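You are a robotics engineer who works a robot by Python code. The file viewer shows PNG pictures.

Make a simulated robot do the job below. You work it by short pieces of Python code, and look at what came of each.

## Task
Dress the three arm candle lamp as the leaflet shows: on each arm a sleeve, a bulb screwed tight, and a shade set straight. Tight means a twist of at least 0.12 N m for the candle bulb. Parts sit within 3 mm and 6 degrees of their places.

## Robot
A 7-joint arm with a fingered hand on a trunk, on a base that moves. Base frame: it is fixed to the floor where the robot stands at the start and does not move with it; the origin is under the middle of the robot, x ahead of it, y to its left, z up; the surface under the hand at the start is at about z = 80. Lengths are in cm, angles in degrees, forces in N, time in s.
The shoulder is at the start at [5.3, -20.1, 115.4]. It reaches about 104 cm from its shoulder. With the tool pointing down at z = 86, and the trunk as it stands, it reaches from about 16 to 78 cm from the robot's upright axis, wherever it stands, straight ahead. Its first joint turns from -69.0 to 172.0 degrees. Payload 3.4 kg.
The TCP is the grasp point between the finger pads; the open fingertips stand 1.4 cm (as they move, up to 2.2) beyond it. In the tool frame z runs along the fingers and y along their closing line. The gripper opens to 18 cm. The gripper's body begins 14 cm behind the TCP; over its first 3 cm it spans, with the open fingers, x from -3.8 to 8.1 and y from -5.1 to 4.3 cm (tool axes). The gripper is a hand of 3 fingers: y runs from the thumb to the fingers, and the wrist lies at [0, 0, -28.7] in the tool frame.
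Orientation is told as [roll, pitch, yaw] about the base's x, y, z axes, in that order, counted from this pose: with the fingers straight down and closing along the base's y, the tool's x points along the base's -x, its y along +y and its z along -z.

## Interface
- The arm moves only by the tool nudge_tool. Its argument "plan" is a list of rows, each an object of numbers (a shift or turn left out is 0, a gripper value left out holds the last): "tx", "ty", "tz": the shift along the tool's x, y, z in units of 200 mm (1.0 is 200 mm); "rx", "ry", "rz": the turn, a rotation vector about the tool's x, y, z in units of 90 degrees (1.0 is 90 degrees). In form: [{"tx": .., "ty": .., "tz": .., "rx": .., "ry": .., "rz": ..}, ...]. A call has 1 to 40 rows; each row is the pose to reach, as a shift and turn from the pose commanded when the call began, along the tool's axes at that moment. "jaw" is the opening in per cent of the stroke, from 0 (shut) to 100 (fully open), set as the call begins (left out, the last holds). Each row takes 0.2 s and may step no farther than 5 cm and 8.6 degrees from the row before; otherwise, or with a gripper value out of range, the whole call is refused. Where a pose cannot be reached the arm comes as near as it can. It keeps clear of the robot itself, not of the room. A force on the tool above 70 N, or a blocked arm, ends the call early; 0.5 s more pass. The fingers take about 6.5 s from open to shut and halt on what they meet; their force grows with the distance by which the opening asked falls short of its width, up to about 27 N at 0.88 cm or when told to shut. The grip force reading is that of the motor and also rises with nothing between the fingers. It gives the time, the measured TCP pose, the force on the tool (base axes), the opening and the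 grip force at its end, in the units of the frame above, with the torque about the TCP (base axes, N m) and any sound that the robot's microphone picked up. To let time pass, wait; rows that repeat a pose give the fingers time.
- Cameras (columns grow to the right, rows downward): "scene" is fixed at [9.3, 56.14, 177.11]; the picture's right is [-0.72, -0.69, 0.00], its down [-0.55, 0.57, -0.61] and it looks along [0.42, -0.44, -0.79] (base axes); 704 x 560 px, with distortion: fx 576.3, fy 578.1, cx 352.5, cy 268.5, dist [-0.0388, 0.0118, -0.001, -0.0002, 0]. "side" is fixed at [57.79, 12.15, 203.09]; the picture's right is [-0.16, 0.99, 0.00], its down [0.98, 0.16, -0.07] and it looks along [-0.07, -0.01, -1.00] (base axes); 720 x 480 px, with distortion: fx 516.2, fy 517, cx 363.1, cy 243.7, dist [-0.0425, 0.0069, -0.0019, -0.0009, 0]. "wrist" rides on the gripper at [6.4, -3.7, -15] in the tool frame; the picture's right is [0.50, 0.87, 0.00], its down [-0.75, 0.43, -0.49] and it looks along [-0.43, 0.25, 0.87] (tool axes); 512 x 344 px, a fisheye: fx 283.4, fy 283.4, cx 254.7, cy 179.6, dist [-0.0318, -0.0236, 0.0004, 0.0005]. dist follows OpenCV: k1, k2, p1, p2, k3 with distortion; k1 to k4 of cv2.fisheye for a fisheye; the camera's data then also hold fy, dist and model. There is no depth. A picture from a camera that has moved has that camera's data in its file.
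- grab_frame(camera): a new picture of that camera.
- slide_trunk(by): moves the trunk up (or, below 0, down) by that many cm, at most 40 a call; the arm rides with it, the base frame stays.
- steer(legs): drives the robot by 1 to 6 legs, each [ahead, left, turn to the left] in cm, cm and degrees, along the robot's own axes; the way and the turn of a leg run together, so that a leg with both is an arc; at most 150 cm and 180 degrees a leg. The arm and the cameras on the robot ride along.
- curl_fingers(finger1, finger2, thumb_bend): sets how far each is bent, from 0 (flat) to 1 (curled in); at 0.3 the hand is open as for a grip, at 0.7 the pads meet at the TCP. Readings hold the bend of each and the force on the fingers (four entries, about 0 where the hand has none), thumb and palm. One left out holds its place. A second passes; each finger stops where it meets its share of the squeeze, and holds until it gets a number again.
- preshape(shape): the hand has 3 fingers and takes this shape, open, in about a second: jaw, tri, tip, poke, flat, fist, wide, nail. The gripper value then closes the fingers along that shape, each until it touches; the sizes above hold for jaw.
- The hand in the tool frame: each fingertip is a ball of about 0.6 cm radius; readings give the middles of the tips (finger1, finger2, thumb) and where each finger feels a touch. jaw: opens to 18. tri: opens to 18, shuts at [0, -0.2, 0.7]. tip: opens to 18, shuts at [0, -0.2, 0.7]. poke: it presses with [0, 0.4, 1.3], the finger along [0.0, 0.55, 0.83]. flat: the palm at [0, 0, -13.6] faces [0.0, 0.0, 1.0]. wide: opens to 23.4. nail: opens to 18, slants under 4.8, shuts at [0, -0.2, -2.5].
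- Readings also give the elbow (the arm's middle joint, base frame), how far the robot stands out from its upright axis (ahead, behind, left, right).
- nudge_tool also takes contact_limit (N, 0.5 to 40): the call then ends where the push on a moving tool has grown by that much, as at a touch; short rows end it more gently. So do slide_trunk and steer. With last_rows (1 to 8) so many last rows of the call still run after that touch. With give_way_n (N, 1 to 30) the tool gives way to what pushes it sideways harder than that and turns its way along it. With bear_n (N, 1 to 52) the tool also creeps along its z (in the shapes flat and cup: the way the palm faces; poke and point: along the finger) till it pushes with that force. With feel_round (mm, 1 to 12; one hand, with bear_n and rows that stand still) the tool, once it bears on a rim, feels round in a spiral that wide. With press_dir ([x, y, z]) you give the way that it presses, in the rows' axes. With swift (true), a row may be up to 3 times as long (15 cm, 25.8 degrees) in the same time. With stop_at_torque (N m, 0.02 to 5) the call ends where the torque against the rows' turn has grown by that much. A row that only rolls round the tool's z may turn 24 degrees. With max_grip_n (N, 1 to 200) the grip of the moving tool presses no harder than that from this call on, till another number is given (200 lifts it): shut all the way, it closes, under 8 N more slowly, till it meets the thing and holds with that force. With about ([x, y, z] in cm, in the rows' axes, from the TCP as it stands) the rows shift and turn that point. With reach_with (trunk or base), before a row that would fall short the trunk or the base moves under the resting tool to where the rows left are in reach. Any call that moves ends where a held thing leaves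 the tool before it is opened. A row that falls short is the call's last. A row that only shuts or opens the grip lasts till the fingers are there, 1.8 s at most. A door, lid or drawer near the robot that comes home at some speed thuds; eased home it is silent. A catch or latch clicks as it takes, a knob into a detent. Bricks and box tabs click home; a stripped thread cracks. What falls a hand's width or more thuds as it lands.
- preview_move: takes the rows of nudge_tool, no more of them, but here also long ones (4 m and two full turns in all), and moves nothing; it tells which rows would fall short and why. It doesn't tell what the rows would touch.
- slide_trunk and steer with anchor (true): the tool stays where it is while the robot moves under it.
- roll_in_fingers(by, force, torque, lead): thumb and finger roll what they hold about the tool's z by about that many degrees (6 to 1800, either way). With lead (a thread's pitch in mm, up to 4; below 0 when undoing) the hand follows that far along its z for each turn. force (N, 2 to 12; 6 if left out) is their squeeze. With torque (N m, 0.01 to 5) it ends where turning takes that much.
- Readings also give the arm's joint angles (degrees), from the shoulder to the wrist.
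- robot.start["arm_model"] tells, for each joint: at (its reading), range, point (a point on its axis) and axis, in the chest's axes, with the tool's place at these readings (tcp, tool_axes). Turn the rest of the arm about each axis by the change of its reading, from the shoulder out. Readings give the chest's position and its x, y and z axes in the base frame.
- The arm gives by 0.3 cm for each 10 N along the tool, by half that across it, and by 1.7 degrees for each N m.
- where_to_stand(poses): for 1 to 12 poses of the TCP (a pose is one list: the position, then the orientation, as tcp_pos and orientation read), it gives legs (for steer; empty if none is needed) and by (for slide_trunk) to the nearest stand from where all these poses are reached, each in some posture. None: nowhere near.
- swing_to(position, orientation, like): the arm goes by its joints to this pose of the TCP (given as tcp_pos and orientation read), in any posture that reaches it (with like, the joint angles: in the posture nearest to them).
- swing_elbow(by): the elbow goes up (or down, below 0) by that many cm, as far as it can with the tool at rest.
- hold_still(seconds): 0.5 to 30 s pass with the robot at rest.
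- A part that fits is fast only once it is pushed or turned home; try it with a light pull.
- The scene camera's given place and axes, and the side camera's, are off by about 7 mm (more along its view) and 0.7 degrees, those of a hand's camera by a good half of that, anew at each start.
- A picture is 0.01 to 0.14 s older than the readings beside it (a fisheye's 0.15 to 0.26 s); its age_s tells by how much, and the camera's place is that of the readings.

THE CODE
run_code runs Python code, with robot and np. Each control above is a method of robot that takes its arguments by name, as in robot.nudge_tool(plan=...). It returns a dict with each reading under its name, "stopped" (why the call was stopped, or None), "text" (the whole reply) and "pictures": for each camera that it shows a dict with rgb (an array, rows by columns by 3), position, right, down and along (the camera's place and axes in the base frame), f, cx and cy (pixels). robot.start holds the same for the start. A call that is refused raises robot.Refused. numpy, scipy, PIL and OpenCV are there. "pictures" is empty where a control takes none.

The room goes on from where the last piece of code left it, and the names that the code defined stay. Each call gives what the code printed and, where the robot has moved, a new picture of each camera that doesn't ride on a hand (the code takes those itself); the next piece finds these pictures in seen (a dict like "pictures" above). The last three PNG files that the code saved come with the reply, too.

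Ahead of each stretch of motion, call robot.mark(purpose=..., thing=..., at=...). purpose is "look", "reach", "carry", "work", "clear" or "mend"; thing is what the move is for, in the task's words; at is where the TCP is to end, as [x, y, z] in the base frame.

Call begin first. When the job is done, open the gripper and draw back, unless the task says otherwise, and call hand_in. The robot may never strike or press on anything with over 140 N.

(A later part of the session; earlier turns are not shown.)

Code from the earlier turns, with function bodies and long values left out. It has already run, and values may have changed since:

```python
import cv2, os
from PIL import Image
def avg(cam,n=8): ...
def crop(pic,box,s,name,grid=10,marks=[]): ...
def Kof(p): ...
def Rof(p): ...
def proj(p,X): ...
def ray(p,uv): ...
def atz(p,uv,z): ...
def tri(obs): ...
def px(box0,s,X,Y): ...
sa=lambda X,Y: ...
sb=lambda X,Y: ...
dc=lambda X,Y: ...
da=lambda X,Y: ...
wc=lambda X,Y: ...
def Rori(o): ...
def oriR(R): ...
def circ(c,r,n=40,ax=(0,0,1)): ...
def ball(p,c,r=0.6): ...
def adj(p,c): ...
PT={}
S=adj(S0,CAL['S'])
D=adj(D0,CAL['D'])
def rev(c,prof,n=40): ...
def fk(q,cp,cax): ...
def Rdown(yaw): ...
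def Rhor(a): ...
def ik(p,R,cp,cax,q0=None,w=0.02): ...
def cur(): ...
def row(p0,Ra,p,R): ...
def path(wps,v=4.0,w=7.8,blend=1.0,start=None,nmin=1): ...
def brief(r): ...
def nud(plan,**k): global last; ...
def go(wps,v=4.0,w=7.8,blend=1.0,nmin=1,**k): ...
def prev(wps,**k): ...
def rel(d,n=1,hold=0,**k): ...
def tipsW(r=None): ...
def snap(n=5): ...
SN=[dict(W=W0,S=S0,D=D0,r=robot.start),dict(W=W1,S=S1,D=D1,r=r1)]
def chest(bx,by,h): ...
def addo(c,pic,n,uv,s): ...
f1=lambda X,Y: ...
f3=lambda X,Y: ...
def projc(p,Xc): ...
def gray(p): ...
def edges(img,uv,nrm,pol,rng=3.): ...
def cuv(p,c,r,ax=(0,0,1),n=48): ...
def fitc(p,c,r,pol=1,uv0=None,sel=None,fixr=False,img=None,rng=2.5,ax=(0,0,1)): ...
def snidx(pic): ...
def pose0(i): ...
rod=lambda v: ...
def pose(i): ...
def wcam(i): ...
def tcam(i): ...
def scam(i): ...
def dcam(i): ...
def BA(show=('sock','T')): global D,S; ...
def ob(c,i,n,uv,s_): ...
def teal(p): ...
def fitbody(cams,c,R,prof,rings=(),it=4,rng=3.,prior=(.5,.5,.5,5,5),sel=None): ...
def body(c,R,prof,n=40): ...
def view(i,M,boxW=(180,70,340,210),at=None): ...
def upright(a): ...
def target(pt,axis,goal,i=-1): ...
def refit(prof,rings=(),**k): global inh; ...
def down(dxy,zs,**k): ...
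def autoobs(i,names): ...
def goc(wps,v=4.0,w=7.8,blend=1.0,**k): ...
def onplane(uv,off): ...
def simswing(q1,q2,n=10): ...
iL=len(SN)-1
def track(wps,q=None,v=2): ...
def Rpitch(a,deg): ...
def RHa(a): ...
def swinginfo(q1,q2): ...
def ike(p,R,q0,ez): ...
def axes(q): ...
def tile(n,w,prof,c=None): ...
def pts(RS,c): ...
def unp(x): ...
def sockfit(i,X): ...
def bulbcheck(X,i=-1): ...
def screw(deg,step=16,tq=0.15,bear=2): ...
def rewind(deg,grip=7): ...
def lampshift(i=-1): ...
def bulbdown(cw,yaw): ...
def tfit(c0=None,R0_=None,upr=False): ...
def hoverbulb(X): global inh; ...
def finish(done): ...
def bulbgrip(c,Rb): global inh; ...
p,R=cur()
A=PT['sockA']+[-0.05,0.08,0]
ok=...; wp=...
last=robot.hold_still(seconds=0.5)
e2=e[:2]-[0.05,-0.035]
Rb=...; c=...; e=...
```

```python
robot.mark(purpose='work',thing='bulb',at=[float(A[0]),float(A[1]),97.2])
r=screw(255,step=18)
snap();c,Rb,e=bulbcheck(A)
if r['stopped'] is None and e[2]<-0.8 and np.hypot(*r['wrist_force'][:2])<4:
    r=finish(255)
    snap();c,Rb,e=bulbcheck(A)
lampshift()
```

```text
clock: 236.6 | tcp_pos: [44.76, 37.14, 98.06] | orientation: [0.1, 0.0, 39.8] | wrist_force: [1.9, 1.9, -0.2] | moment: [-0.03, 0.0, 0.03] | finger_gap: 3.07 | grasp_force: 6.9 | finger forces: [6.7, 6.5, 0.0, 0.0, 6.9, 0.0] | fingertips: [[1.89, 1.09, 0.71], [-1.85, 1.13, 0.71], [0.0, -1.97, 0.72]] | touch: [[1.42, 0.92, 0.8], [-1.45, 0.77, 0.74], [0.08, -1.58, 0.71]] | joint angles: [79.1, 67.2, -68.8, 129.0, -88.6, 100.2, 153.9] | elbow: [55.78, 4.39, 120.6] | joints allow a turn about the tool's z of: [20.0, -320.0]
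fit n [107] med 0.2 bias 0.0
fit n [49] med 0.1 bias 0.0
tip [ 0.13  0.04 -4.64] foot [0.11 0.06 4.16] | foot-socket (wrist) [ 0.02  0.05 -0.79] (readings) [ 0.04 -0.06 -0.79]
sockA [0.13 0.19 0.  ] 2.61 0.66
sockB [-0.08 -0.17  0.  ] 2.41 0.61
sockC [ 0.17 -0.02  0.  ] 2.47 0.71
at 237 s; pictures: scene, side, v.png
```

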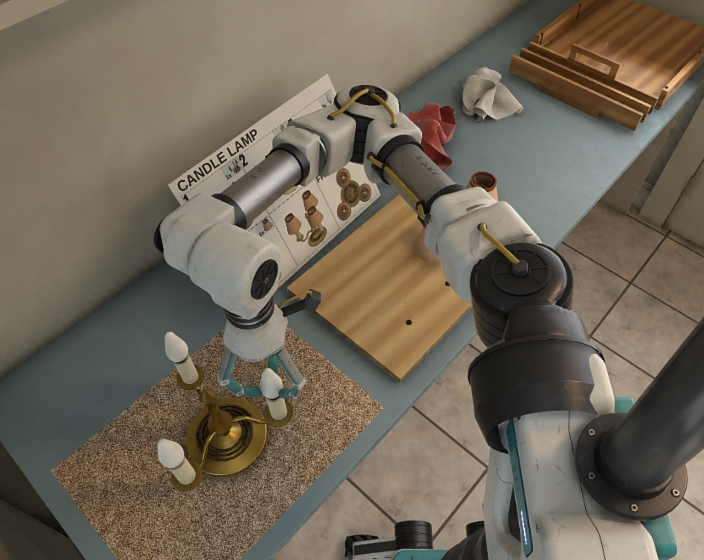

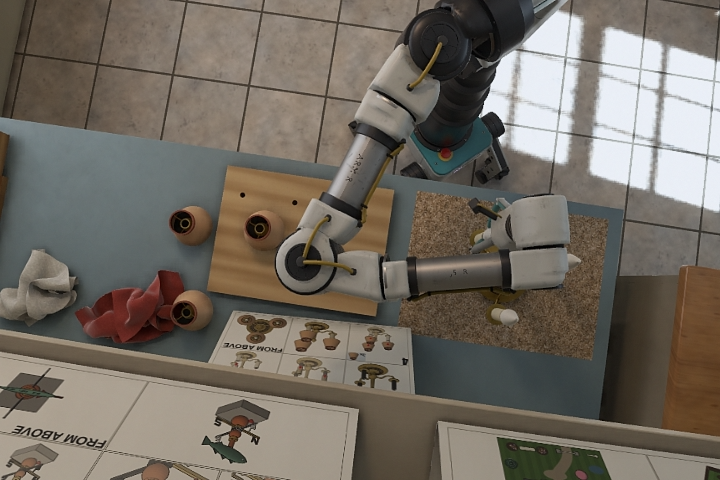

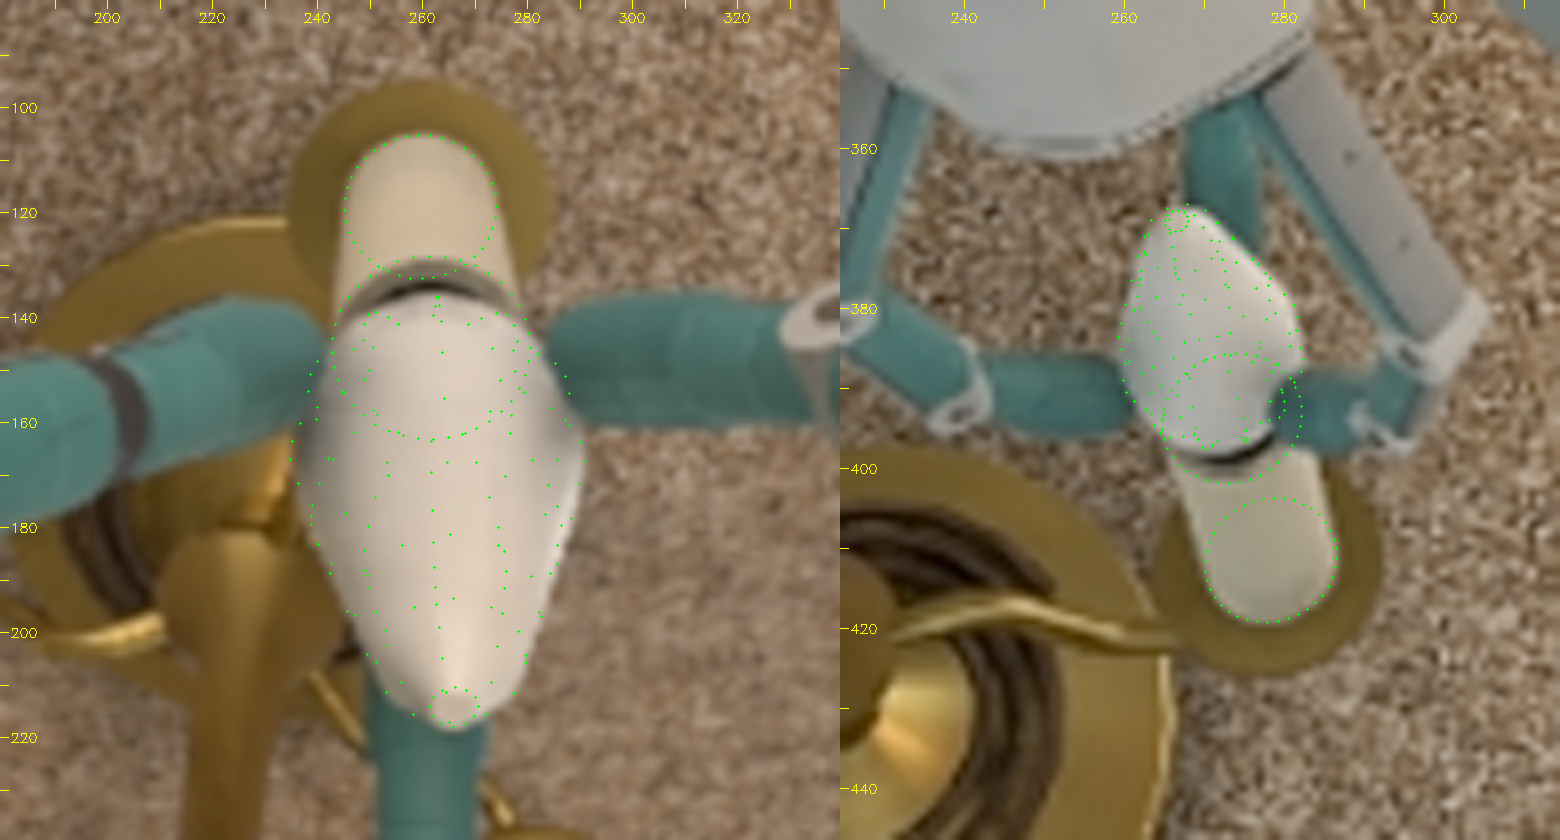

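```python
r=finish(255)
snap();c,Rb,e=bulbcheck(A);lampshift()
```

```text
clock: 240.8 | tcp_pos: [44.84, 37.09, 97.82] | orientation: [-0.2, 0.2, -30.0] | wrist_force: [0.2, 0.3, -0.5] | moment: [-0.04, 0.02, 0.01] | finger_gap: 4.3 | grasp_force: 0.0 | finger forces: [0.1, 0.1, 0.0, 0.0, 0.0, 0.0] | fingertips: [[2.47, 1.34, 0.7], [-2.36, 1.43, 0.71], [0.07, -2.77, 0.69]] | joint angles: [77.0, 66.9, -66.5, 128.7, -88.8, 101.1, -136.4] | elbow: [55.71, 4.27, 120.2] | joints allow a turn about the tool's z of: [310.0, -30.0]
clock: 242.3 | tcp_pos: [44.84, 37.08, 97.78] | orientation: [-0.2, 0.4, -30.2] | wrist_force: [-0.1, -1.2, -0.1] | mean force: [0.15, -0.41, 0.29] | moment: [-0.06, -0.01, 0.03] | finger_gap: 3.19 | grasp_force: 5.4 | finger forces: [4.5, 3.9, 0.0, 0.1, 4.9, 0.0] | fingertips: [[1.99, 1.1, 0.67], [-1.71, 0.96, 0.72], [0.01, -2.02, 0.67]] | touch: [[1.55, 0.95, 0.75], [-1.4, 0.81, 0.74], [0.1, -1.64, 0.73]] | joint angles: [77.0, 66.9, -66.6, 128.8, -88.8, 101.1, -136.3] | elbow: [55.71, 4.27, 120.2] | joints allow a turn about the tool's z of: [310.0, -30.0]
clock: 246.1 | tcp_pos: [44.8, 37.33, 97.61] | orientation: [0.0, 0.0, 39.9] | wrist_force: [0.9, 1.7, 1.2] | moment: [0.0, -0.01, -0.01] | finger_gap: 2.98 | grasp_force: 7.1 | finger forces: [6.7, 6.3, 0.0, 0.0, 7.1, 0.1] | fingertips: [[1.9, 1.14, 0.61], [-1.73, 1.07, 0.75], [0.01, -2.02, 0.67]] | touch: [[1.59, 0.97, 0.67], [-1.4, 0.82, 0.69], [0.09, -1.58, 0.68]] | joint angles: [71.3, 65.7, -60.2, 128.9, -90.4, 103.6, 153.8] | elbow: [55.92, 4.62, 118.1] | joints allow a turn about the tool's z of: [20.0, -320.0]
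clock: 250.4 | tcp_pos: [44.84, 37.16, 97.46] | orientation: [-0.2, 0.2, -30.0] | wrist_force: [-0.3, -0.4, 0.1] | moment: [0.01, 0.06, 0.04] | finger_gap: 4.21 | grasp_force: 0.0 | finger forces: [0.0, 0.0, 0.1, 0.1, 0.0, 0.0] | fingertips: [[2.44, 1.35, 0.76], [-2.42, 1.37, 0.86], [-0.06, -2.85, 0.71]] | joint angles: [72.1, 66.0, -61.5, 128.7, -90.1, 103.1, -136.4] | elbow: [55.83, 4.58, 118.5] | joints allow a turn about the tool's z of: [310.0, -30.0]
clock: 251.6 | tcp_pos: [44.83, 37.15, 97.42] | orientation: [-0.2, 0.2, -30.0] | wrist_force: [0.4, -1.0, 0.4] | mean force: [0.35, -0.24, 0.23] | moment: [0.01, -0.02, 0.01] | finger_gap: 3.09 | grasp_force: 4.6 | finger forces: [4.7, 5.1, 0.0, 0.0, 4.9, 0.0] | fingertips: [[1.91, 1.15, 0.68], [-1.73, 1.01, 0.77], [0.07, -2.11, 0.73]] | touch: [[1.62, 0.9, 0.73], [-1.44, 0.76, 0.7], [0.1, -1.59, 0.64]] | joint angles: [72.1, 65.9, -61.5, 128.8, -90.1, 103.1, -136.4] | elbow: [56.02, 4.67, 118.59] | joints allow a turn about the tool's z of: [310.0, -30.0]
clock: 255.4 | tcp_pos: [44.88, 37.24, 97.25] | orientation: [0.3, 0.2, 39.8] | wrist_force: [0.7, 2.7, 1.9] | moment: [0.03, -0.02, -0.02] | finger_gap: 3.0 | grasp_force: 7.2 | finger forces: [6.6, 7.3, 0.1, 0.0, 6.6, 0.0] | fingertips: [[1.91, 1.15, 0.68], [-1.75, 1.18, 0.69], [0.0, -2.05, 0.69]] | touch: [[1.61, 0.98, 0.66], [-1.43, 0.88, 0.66], [-0.01, -1.62, 0.7]] | joint angles: [66.0, 64.9, -54.8, 128.7, -91.7, 105.3, 153.3] | elbow: [55.63, 4.99, 116.8] | joints allow a turn about the tool's z of: [20.0, -320.0]
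clock: 259.7 | tcp_pos: [44.9, 37.13, 97.15] | orientation: [-0.1, 0.1, -14.8] | wrist_force: [0.4, 0.5, 0.8] | moment: [0.0, 0.0, -0.04] | finger_gap: 4.36 | grasp_force: 0.1 | finger forces: [0.0, 0.0, 0.0, 0.0, 0.0, 0.0] | fingertips: [[2.45, 1.47, 0.71], [-2.52, 1.39, 0.76], [0.01, -2.85, 0.71]] | joint angles: [67.9, 65.2, -57.3, 129.0, -91.5, 104.4, -151.6] | elbow: [55.6, 4.63, 117.41] | joints allow a turn about the tool's z of: [320.0, -20.0]
clock: 260.8 | tcp_pos: [44.91, 37.13, 97.13] | orientation: [-0.1, 0.2, -15.1] | wrist_force: [-1.3, -0.4, 0.3] | mean force: [-0.23, 0.19, 0.21] | moment: [0.01, 0.01, 0.04] | finger_gap: 2.99 | grasp_force: 5.0 | finger forces: [4.0, 3.4, 0.1, 0.0, 3.6, 0.0] | fingertips: [[1.93, 1.09, 0.63], [-1.79, 0.91, 0.73], [0.05, -2.01, 0.71]] | touch: [[1.4, 0.94, 0.53], [-1.37, 0.82, 0.56], [0.04, -1.59, 0.64]] | joint angles: [67.8, 65.3, -57.3, 128.9, -91.5, 104.4, -151.5] | elbow: [55.49, 4.65, 117.49] | joints allow a turn about the tool's z of: [320.0, -20.0]
clock: 266.4 | tcp_pos: [44.64, 37.16, 96.62] | orientation: [0.5, -0.1, 88.1] | wrist_force: [-0.7, -0.2, 1.1] | moment: [0.01, -0.02, 0.16] | finger_gap: 3.01 | grasp_force: 6.5 | finger forces: [4.2, 7.4, 0.1, 0.0, 6.1, 0.0] | fingertips: [[1.56, 1.14, 0.68], [-1.67, 1.11, 0.66], [0.05, -2.01, 0.71]] | touch: [[1.24, 0.83, 0.61], [-1.44, 0.94, 0.61], [0.03, -1.57, 0.56]] | joint angles: [61.9, 64.0, -51.1, 129.0, -93.1, 106.6, 104.9] | elbow: [55.57, 4.84, 115.54] | joints allow a turn about the tool's z of: [60.0, -270.0] | stopped in row 21: the torque grew by the amount asked; the commanded pose is now the measured one
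fit n [124] med 0.51 bias 0.05
fit n [35] med 0.1 bias 0.0
tip [ 0.08 -0.03 -5.55] foot [ 0.32 -0.31  3.24] | foot-socket (wrist) [ 0.26 -0.3  -1.28] (readings) [ 0.3  -0.43 -1.28]
sockA [-0.05  0.07  0.  ] 2.46 0.64
sockB [-0.07 -0.17  0.  ] 2.41 0.57
sockC [ 0.15 -0.03  0.  ] 2.46 0.76
at 266 s; pictures: scene, side, v.png
```

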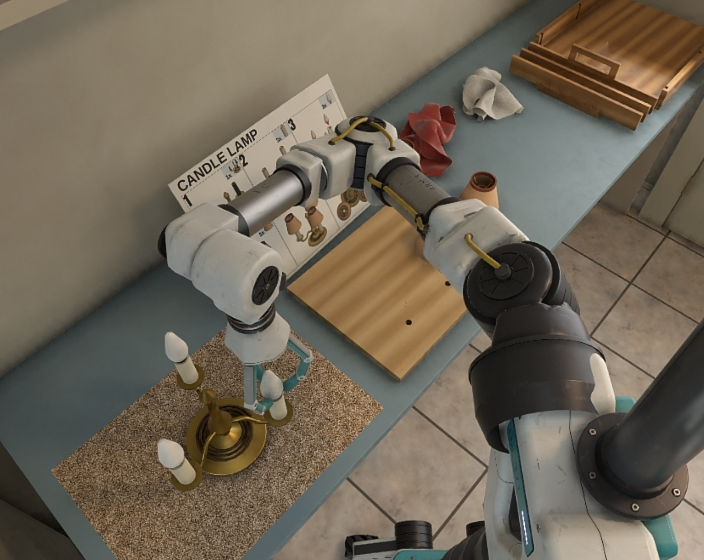

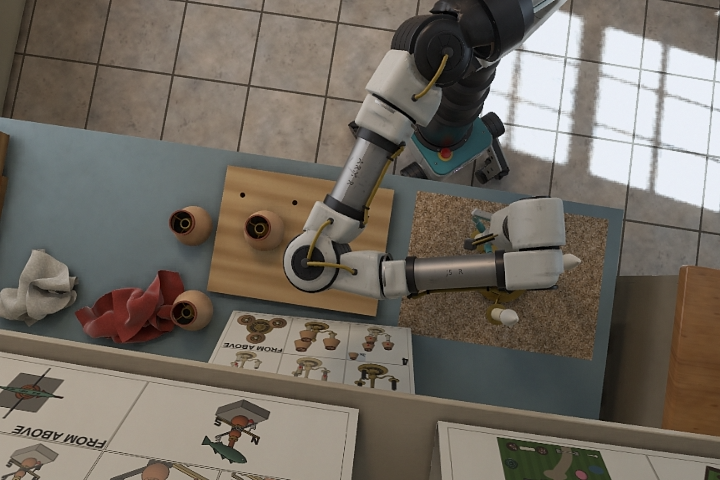

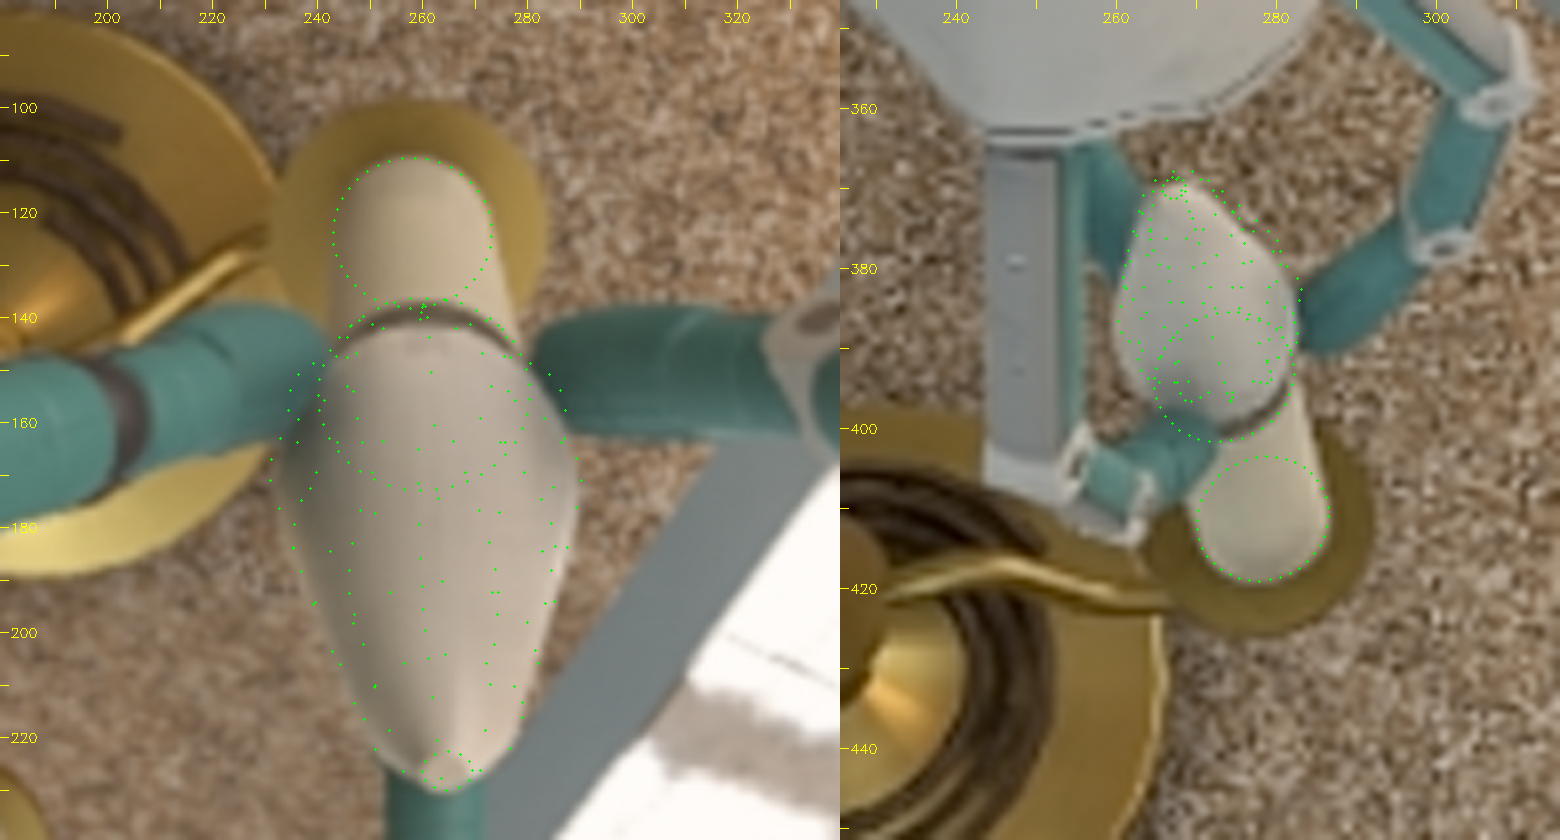

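```python
tiles=[]
for i in range(len(SN)):
    w=wcam(i)
    for n in ('sh1','sh2','sh3'):
        m=PT[n]-[0,0,2];uv=proj(w,rev(PT[n],[(2.9,0),(3.5,-3)],12));d=m-w['position'];ang=np.degrees(np.arccos(-d[2]/np.linalg.norm(d)))
        if uv.min()>5 and uv[:,0].max()<505 and uv[:,1].max()<338 and d@w['along']>0 and np.linalg.norm(d)<42 and teal(w)[uv[:,1].astype(int),uv[:,0].astype(int)].mean()<.35: print(i,n,round(ang),np.linalg.norm(d).round());tiles.append((i,n,w,ang))
def tile2(n,w):
    c=PT[n];u,v=proj(w,c-[0,0,3])[0];h=min(170,int(6*w['f']/np.linalg.norm(c-w['position'])));u=int(np.clip(u,h,w['rgb'].shape[1]-h));v=int(np.clip(v,h,w['rgb'].shape[0]-h))
    return cv2.resize(crop(w,(u-h,v-h,u+h,v+h),560/(2*h),None),(560,560))
sel_=[];seen_=set()
for t in tiles:
    k=(t[1],round(t[3]/6))
    if k not in seen_: seen_.add(k);sel_.append(t)
print([(t[0],t[1]) for t in sel_])
tl=[tile2(t[1],t[2]) for t in (sel_*6)[:6]]
Image.fromarray(np.vstack([np.hstack(tl[:3]),np.hstack(tl[3:])])).save('v.png')
crop(SN[4]['W'],(0,40,120,200),7,'a.png')
print('ring',tri([(D,da(598,393)),(wcam(0),wc(621,481))]),tri([(D,da(227,368)),(wcam(iL),px((100,20),4,170,447))]))
```

```text
16 sh2 30 23.0
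17 sh2 45 16.0
18 sh2 46 16.0
19 sh2 46 16.0
20 sh2 46 16.0
21 sh2 46 16.0
22 sh2 27 26.0
40 sh1 63 27.0
41 sh1 63 27.0
42 sh1 63 27.0
[(16, 'sh2'), (17, 'sh2'), (22, 'sh2'), (40, 'sh1'), (41, 'sh1')]
ring (array([ 50.18, -12.14,  87.17]), [array([-0.1,  0.1]), array([ 0.2, -0. ])]) (array([ 51.7 , -29.45,  85.33]), [array([0.2, 0.2]), array([0.1, 0.9])])
at 266 s; pictures: v.png, a.png
```

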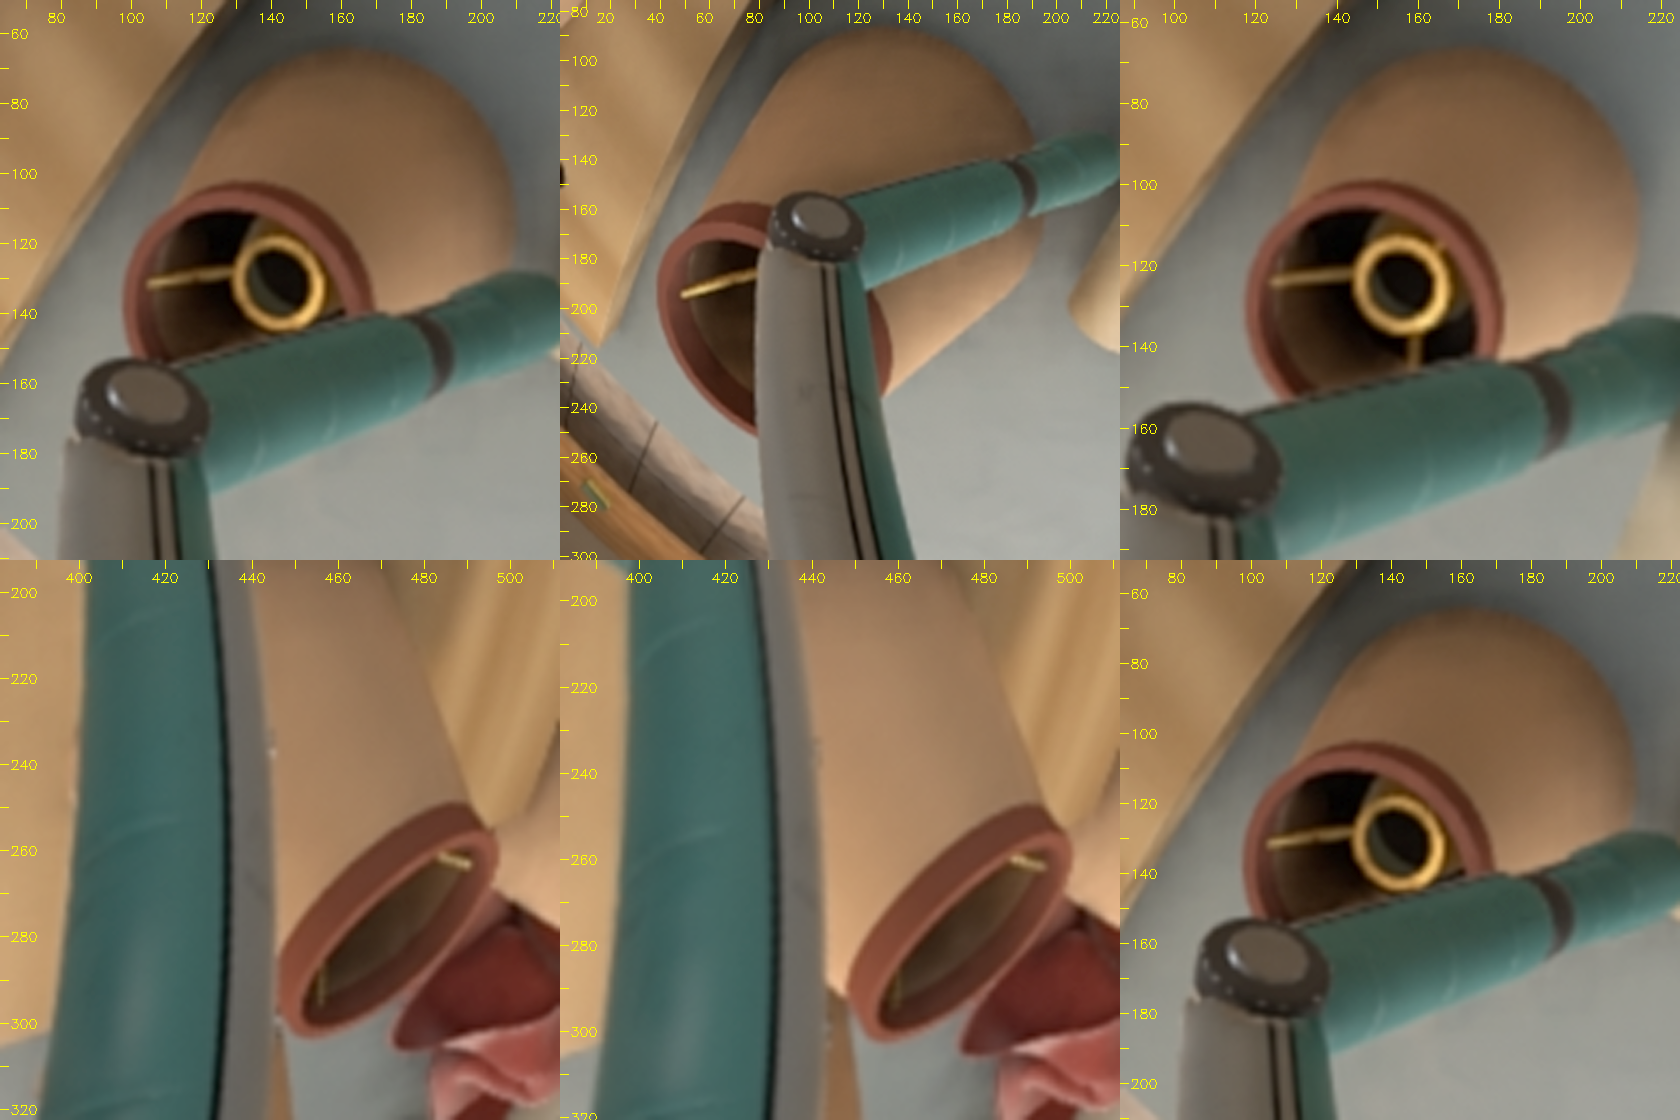

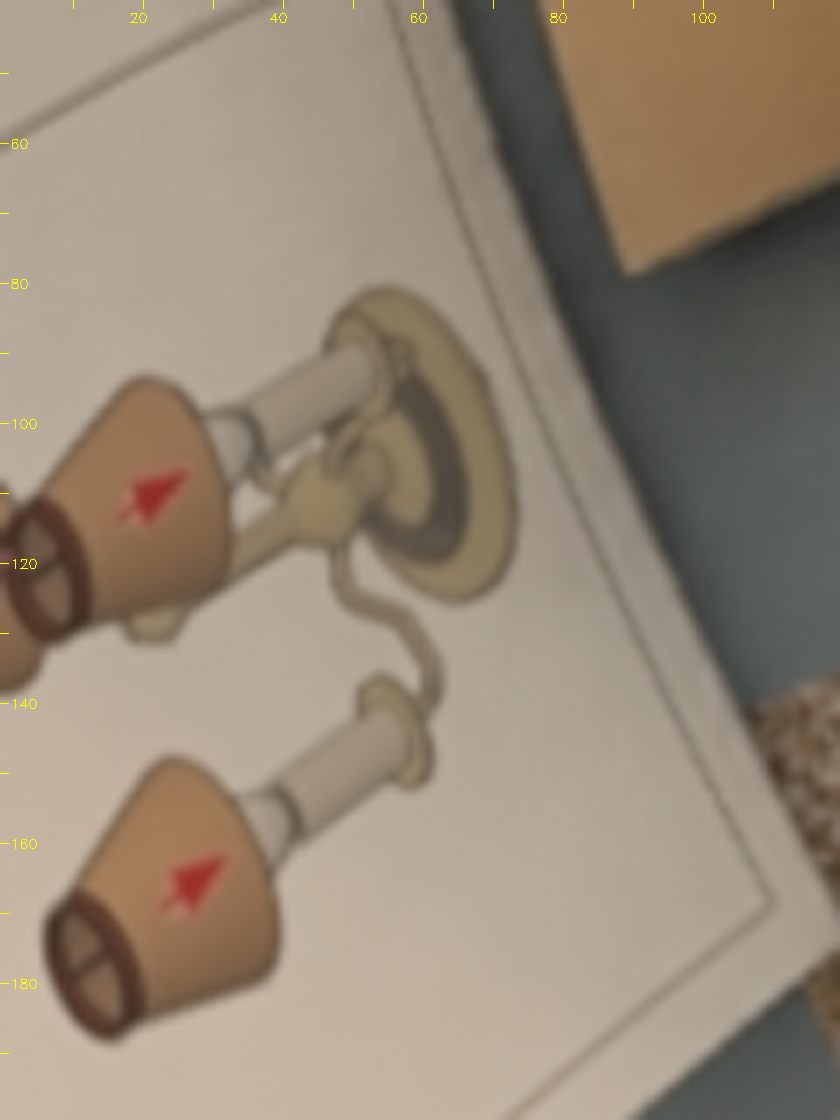

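```python
n1=np.cross(ray(D,(100,345)),ray(D,(600,421)));
for uv in [(0,28),(65,0),(0,5),(10,0)]:
    d=ray(S,uv);print(uv,S['position']+d*((D['position']-S['position'])@n1/(d@n1)))
L0=tri([(S,(250,312)),(D,dc(185,769))])[0];L1=tri([(S,(380,194)),(D,da(468,803))])[0];L2=tri([(S,(327,73.5)),(wcam(0),px((0,0),3,446,1003))])[0];print(L0,L1,L2)
eu=(L1-L0)/np.linalg.norm(L1-L0);ev=(L2-L1)/np.linalg.norm(L2-L1)
def rect(w,u0,u1,v0,v1,s=40):
    U,V=np.meshgrid(np.arange(u0,u1,1/s),np.arange(v1,v0,-1/s));uv=proj(w,L0+U.reshape(-1,1)*eu+V.reshape(-1,1)*ev).reshape(U.shape+(2,)).astype(np.float32)
    return cv2.remap(w['rgb'],uv[...,0],uv[...,1],cv2.INTER_CUBIC)
for nm,(u0,u1) in dict(a=(27,42),b=(13,28)).items():
    pc=L0+(u0+u1)/2*eu+7*ev;cand=[]
    for i in range(len(SN)):
        w=wcam(i);uv=proj(w,pc)[0];d=pc-w['position']
        if 15<uv[0]<495 and 15<uv[1]<330 and d@w['along']>0: cand.append((np.linalg.norm(d),i))
    print(sorted(cand)[:6])
    Image.fromarray(np.hstack([rect(wcam(i),u0,u1,0,15) for _,i in sorted(cand)[:3]])).save(nm+'.png')
```

```text
(0, 28) [ 68.49  42.5  147.89]
(65, 0) [ 68.58  35.58 147.85]
(0, 5) [ 68.08  41.64 149.97]
(10, 0) [ 68.08  40.62 150.04]
[67.06 25.53 80.63] [ 69.74 -16.16  80.78] [ 84.73 -15.27 106.42]
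[(np.float64(60.25701746617644), 0), (np.float64(63.45476320825594), 1), (np.float64(69.16638624264904), 52)]
[(np.float64(29.359396163059017), 10), (np.float64(42.37630294908458), 28), (np.float64(50.43731254231732), 45), (np.float64(51.10563826459355), 44), (np.float64(54.23904933575379), 43), (np.float64(59.38247095152543), 52)]
at 266 s; pictures: a.png, b.png
```

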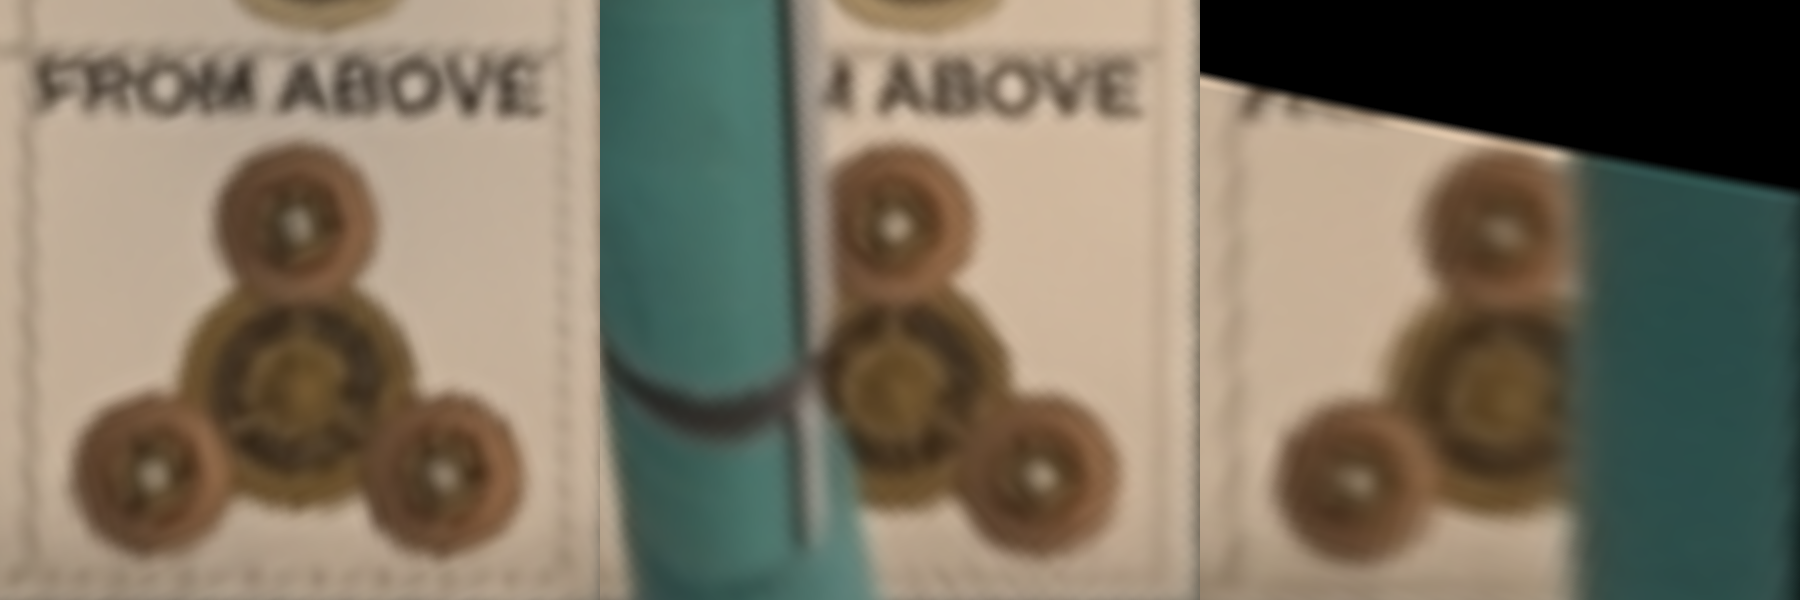

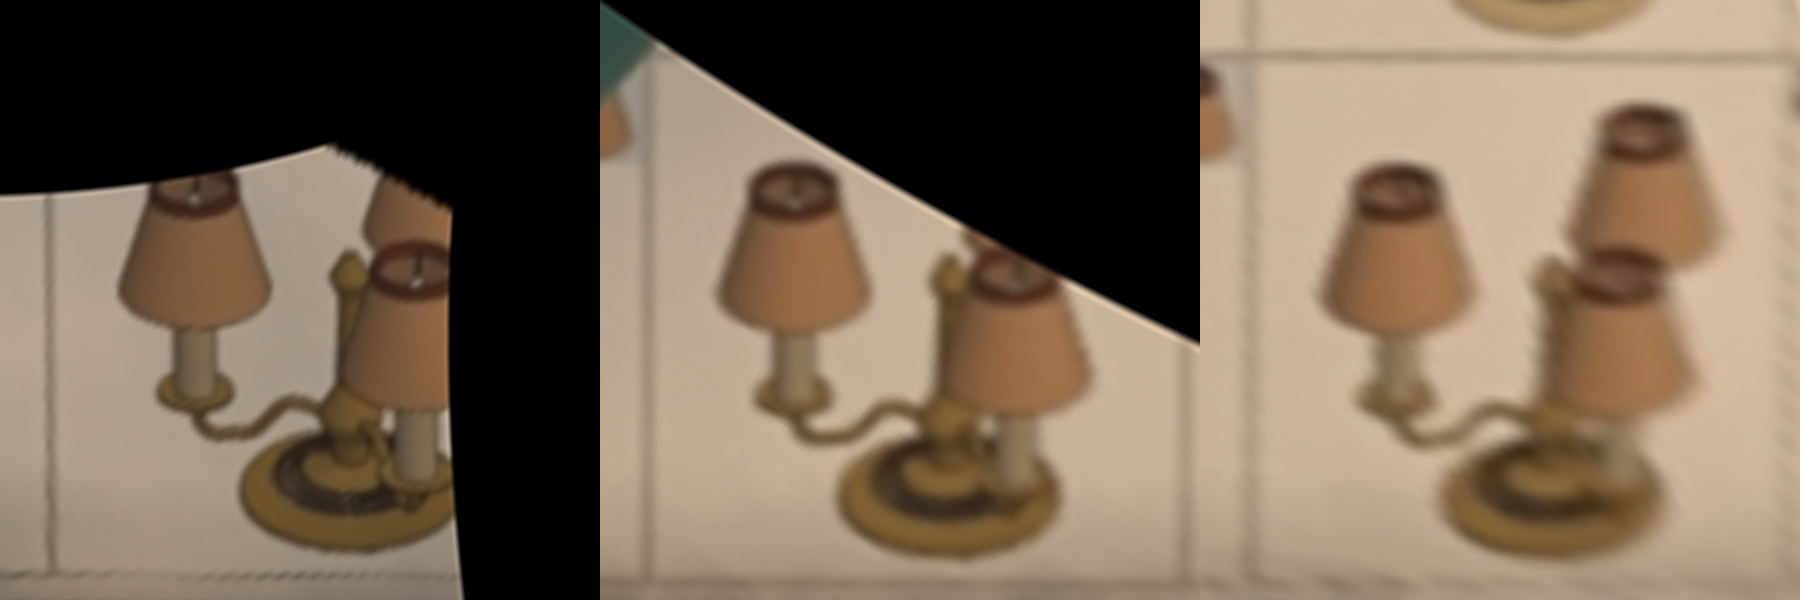

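```python
p,R=cur();X=PT['sh3']
wp=[([p[0],p[1],105.5],None),([50,27,104.5],Rdown(85)),([60,-10,98],Rdown(70)),([X[0]-2,X[1],95],Rdown(60)),([X[0],X[1],92.5],Rdown(60))]
pr=prev(wp+[([X[0],X[1],88],None)],v=3.4)
SHD=[(2.85,0),(2.85,-0.8),(4.7,-7.95)]
if 'every row is in reach' in pr['text']:
    robot.mark(purpose='clear',thing='bulb',at=[float(p[0]),float(p[1]),105.5])
    nud([{}],jaw=30)
    robot.mark(purpose='reach',thing='shade',at=[float(X[0]),float(X[1]),88.2])
    pl=path(wp,v=3.4)[0];nud(pl+[pl[-1]],jaw=42)
    snap()
    view(-1,[rev(X,SHD+[(2.45,0),(0.87,-2.6),(1.2,-2.6)])],boxW=(160,50,360,230))
    crop(SN[-1]['W'],(0,0,512,344),3,'c.png')
```

```text
28 every row is in reach
fingertips at the last pose, as now bent (base frame): [[69.6, -26.3, 87.5], [71.3, -23.5, 87.5], [73.1, -26.5, 87.5]]
clock: 267.8 | tcp_pos: [44.67, 37.13, 96.59] | orientation: [0.5, 0.0, 87.8] | wrist_force: [-0.1, 0.8, 0.0] | mean force: [-0.2, 0.26, 0.35] | moment: [-0.01, -0.02, 0.05] | finger_gap: 5.42 | grasp_force: 0.1 | finger forces: [0.0, 0.0, 0.0, 0.0, 0.0, 0.0] | fingertips: [[2.8, 1.72, 0.69], [-2.84, 1.71, 0.74], [-0.02, -3.38, 0.66]] | joint angles: [61.9, 63.9, -51.1, 129.0, -93.1, 106.6, 105.2] | elbow: [55.57, 4.84, 115.54] | joints allow a turn about the tool's z of: [60.0, -270.0]
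clock: 274.1 | tcp_pos: [71.61, -25.23, 92.68] | orientation: [-0.3, -0.2, 60.3] | wrist_force: [0.7, 0.0, -0.1] | moment: [-0.02, 0.02, -0.02] | finger_gap: 7.52 | grasp_force: 0.0 | finger forces: [0.1, 0.0, 0.0, 0.0, 0.0, 0.0] | fingertips: [[3.79, 2.15, 0.74], [-3.87, 2.27, 0.66], [-0.05, -4.46, 0.74]] | joint angles: [78.9, 112.8, -91.5, 53.3, -77.5, 81.3, 12.2] | elbow: [36.26, -17.2, 126.56] | joints allow a turn about the tool's z of: [160.0, -180.0]
at 274 s; pictures: scene, side, v.png, c.png
```

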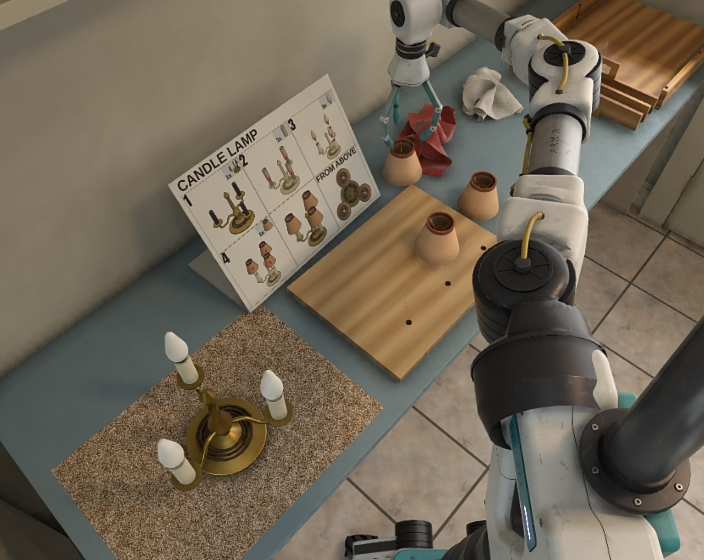

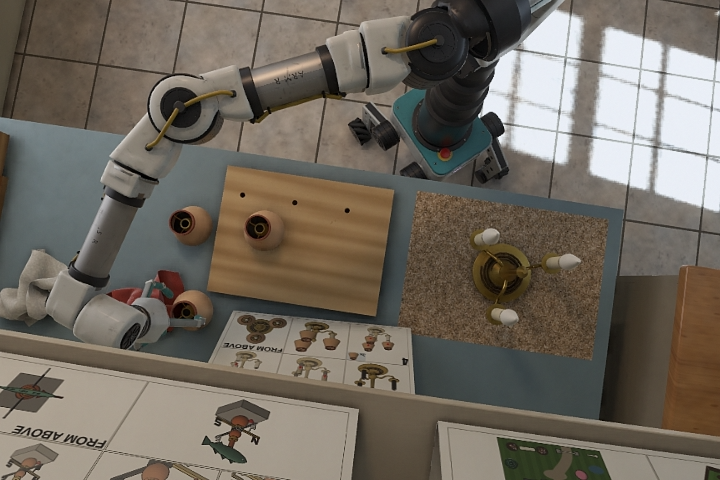

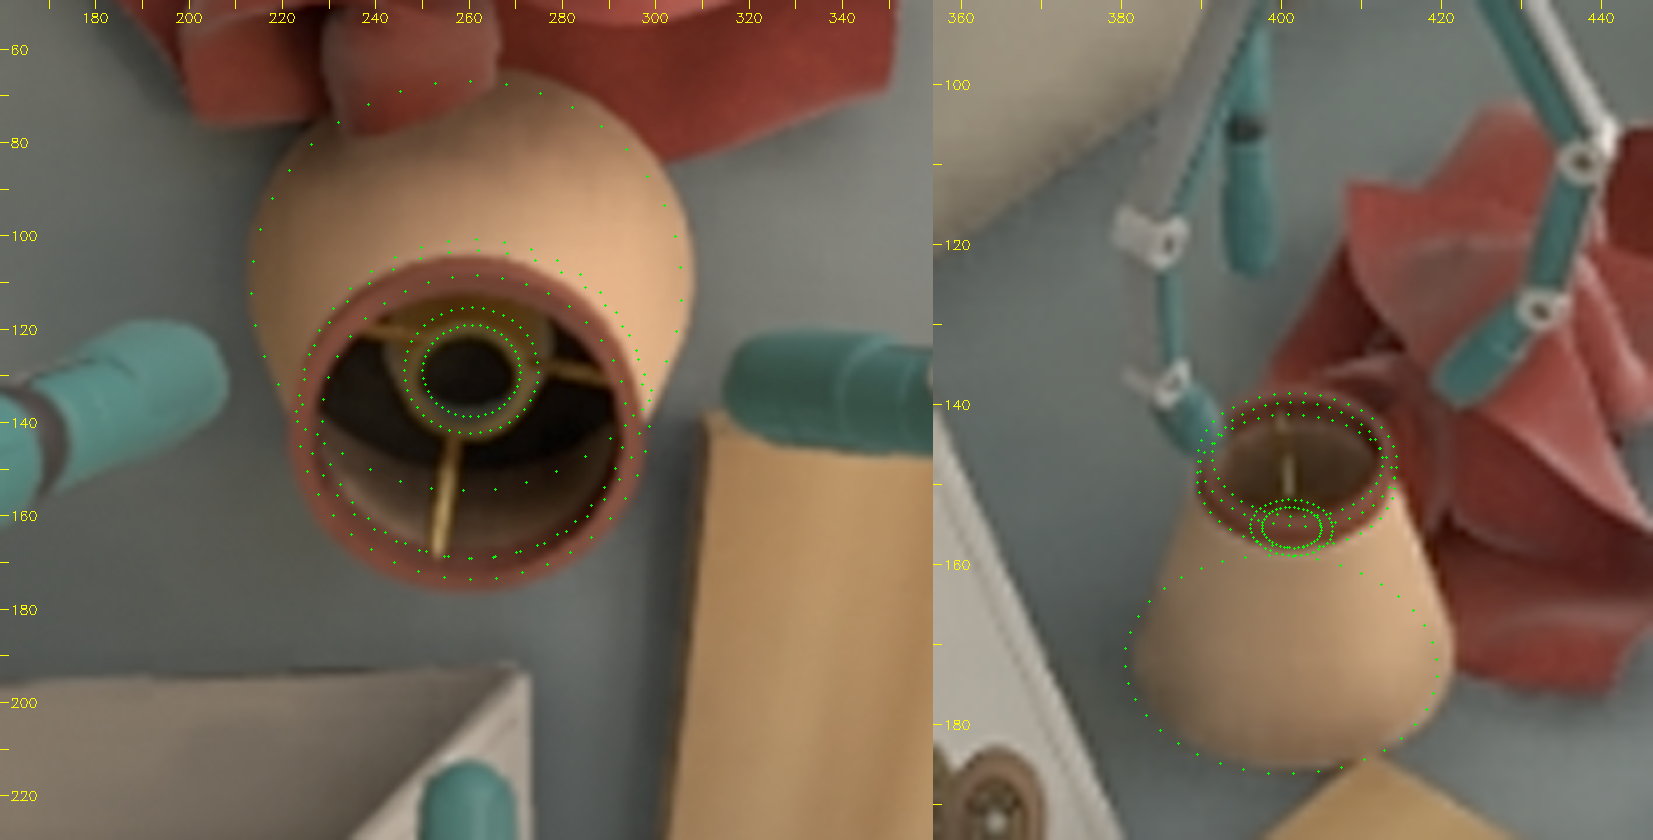

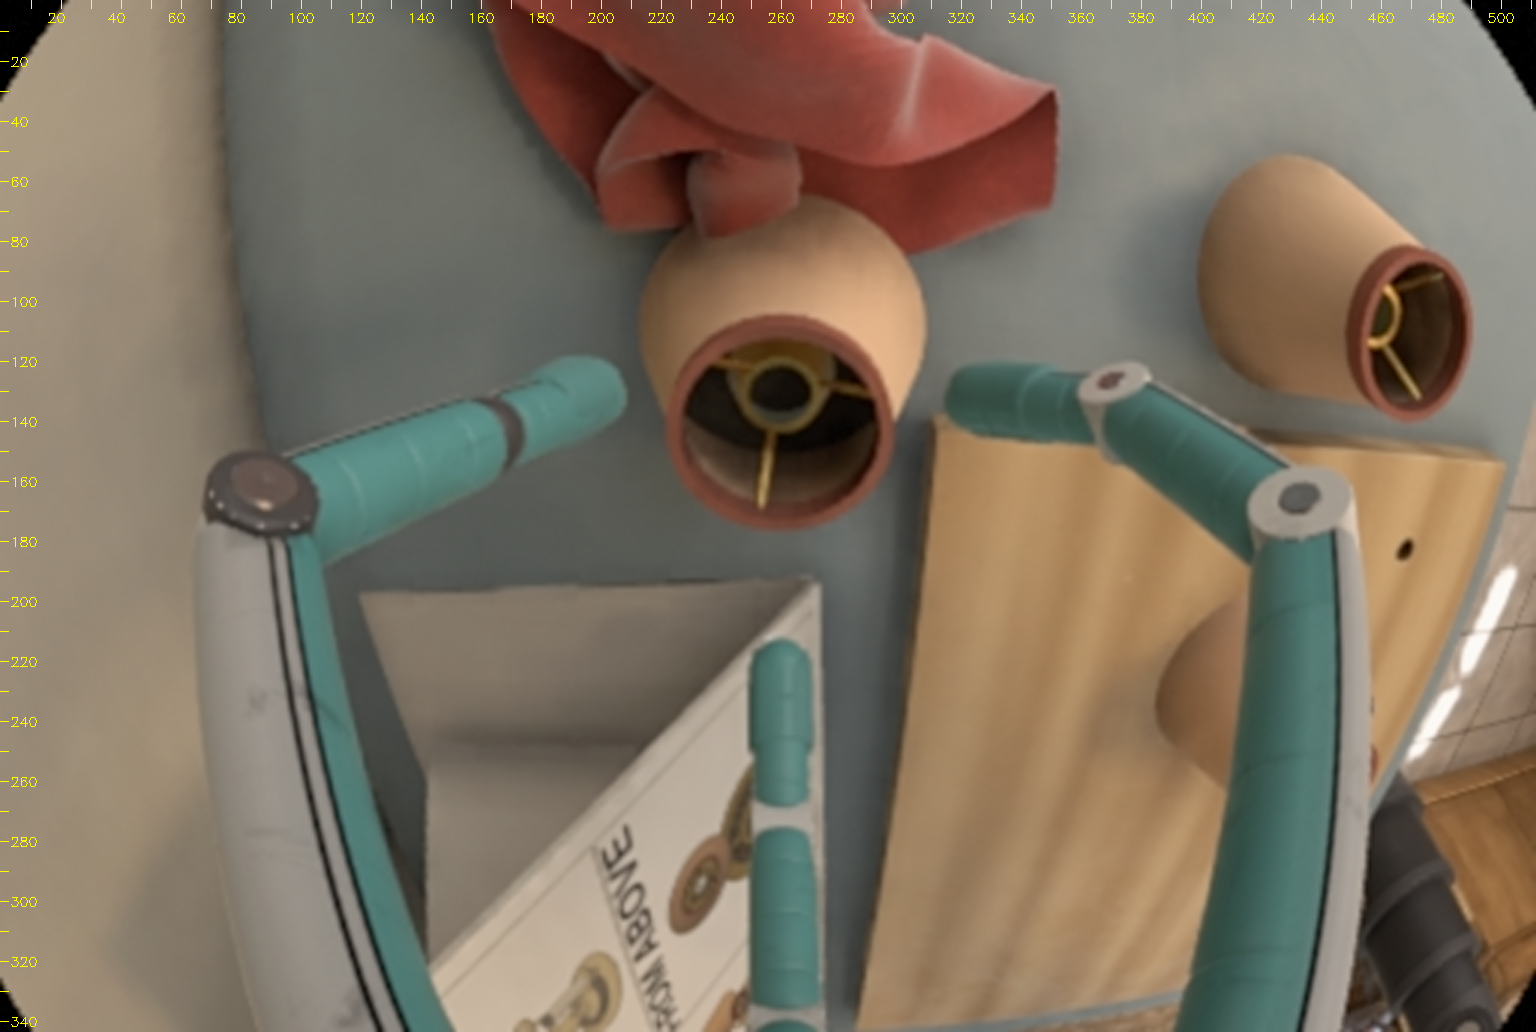

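```python
w=wcam(-1)
for r0,z0 in ((2.45,0),(2.85,0),(1.2,-2.6),(.87,-2.6)):
    print(r0,[np.round(fitc(wcam(i),PT[n]+[0,0.15,z0],r0,0,img=wcam(i)['rgb'],rng=2.2,sel=lambda uv,nr,T=teal(wcam(i)):~T[uv[:,1].astype(int),uv[:,0].astype(int)])[1:3],2) for i,n in ((-1,'sh3'),(22,'sh2'))])
for rb,h in ((4.6,8),(4.7,8),(4.8,8),(4.7,7.8),(4.8,7.8)):
    P_=[(2.85,0),(2.85,-0.7),(rb,-h)]
    c,Rb=fitbody([wcam(22),wcam(0),S,D],PT['sh2'],np.eye(3),P_,[(2.45,0,1)],rng=4,it=5);print(rb,h,c,np.degrees(Rb[:2,2]))
SHD=[(2.85,0),(2.85,-0.7),(4.7,-8)];SR=[(2.45,0,1)]
c,Rb=fitbody([w,S,D],PT['sh3'],np.eye(3),SHD,SR,rng=5,it=6);print(c,np.degrees(Rb[:2,2]))
c,Rb=fitbody([w],c,Rb,SHD,SR,rng=3,it=4,prior=(.5,.5,.05,3,3));print(c,np.degrees(Rb[:2,2]))
view(-1,[body(c,Rb,SHD+[(2.45,0),(0.87,-2.6),(1.2,-2.6)])],boxW=(160,50,360,230))
```

```text
2.45 [array([2.5 , 0.32]), array([2.52, 0.75])]
2.85 [array([2.93, 0.45]), array([2.67, 0.6 ])]
1.2 [array([1.14, 0.45]), array([1.16, 0.13])]
0.87 [array([0.86, 0.36]), array([1.01, 0.63])]
fit n [137, 151, 136, 112] med 0.51 bias -0.17
4.6 8 [ 51.72 -29.59  87.79] [ 0.01 -1.76]
fit n [179, 156, 139, 116] med 0.55 bias -0.21
4.7 8 [ 51.71 -29.59  87.83] [-0.92 -0.83]
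fit n [168, 157, 142, 126] med 0.34 bias -0.11
4.8 8 [ 51.71 -29.59  87.86] [-0.15  0.03]
fit n [134, 157, 139, 122] med 0.48 bias -0.21
4.7 7.8 [ 51.71 -29.6   87.8 ] [ 0.65 -0.72]
fit n [172, 158, 139, 126] med 0.38 bias -0.15
4.8 7.8 [ 51.71 -29.59  87.82] [-0.07 -0.04]
fit n [178, 132, 135] med 0.37 bias -0.04
[ 71.59 -25.42  88.05] [1.65 2.59]
fit n [211] med 0.31 bias -0.01
[ 71.7  -25.95  88.86] [ 1.53 -0.69]
at 274 s; pictures: v.png
```

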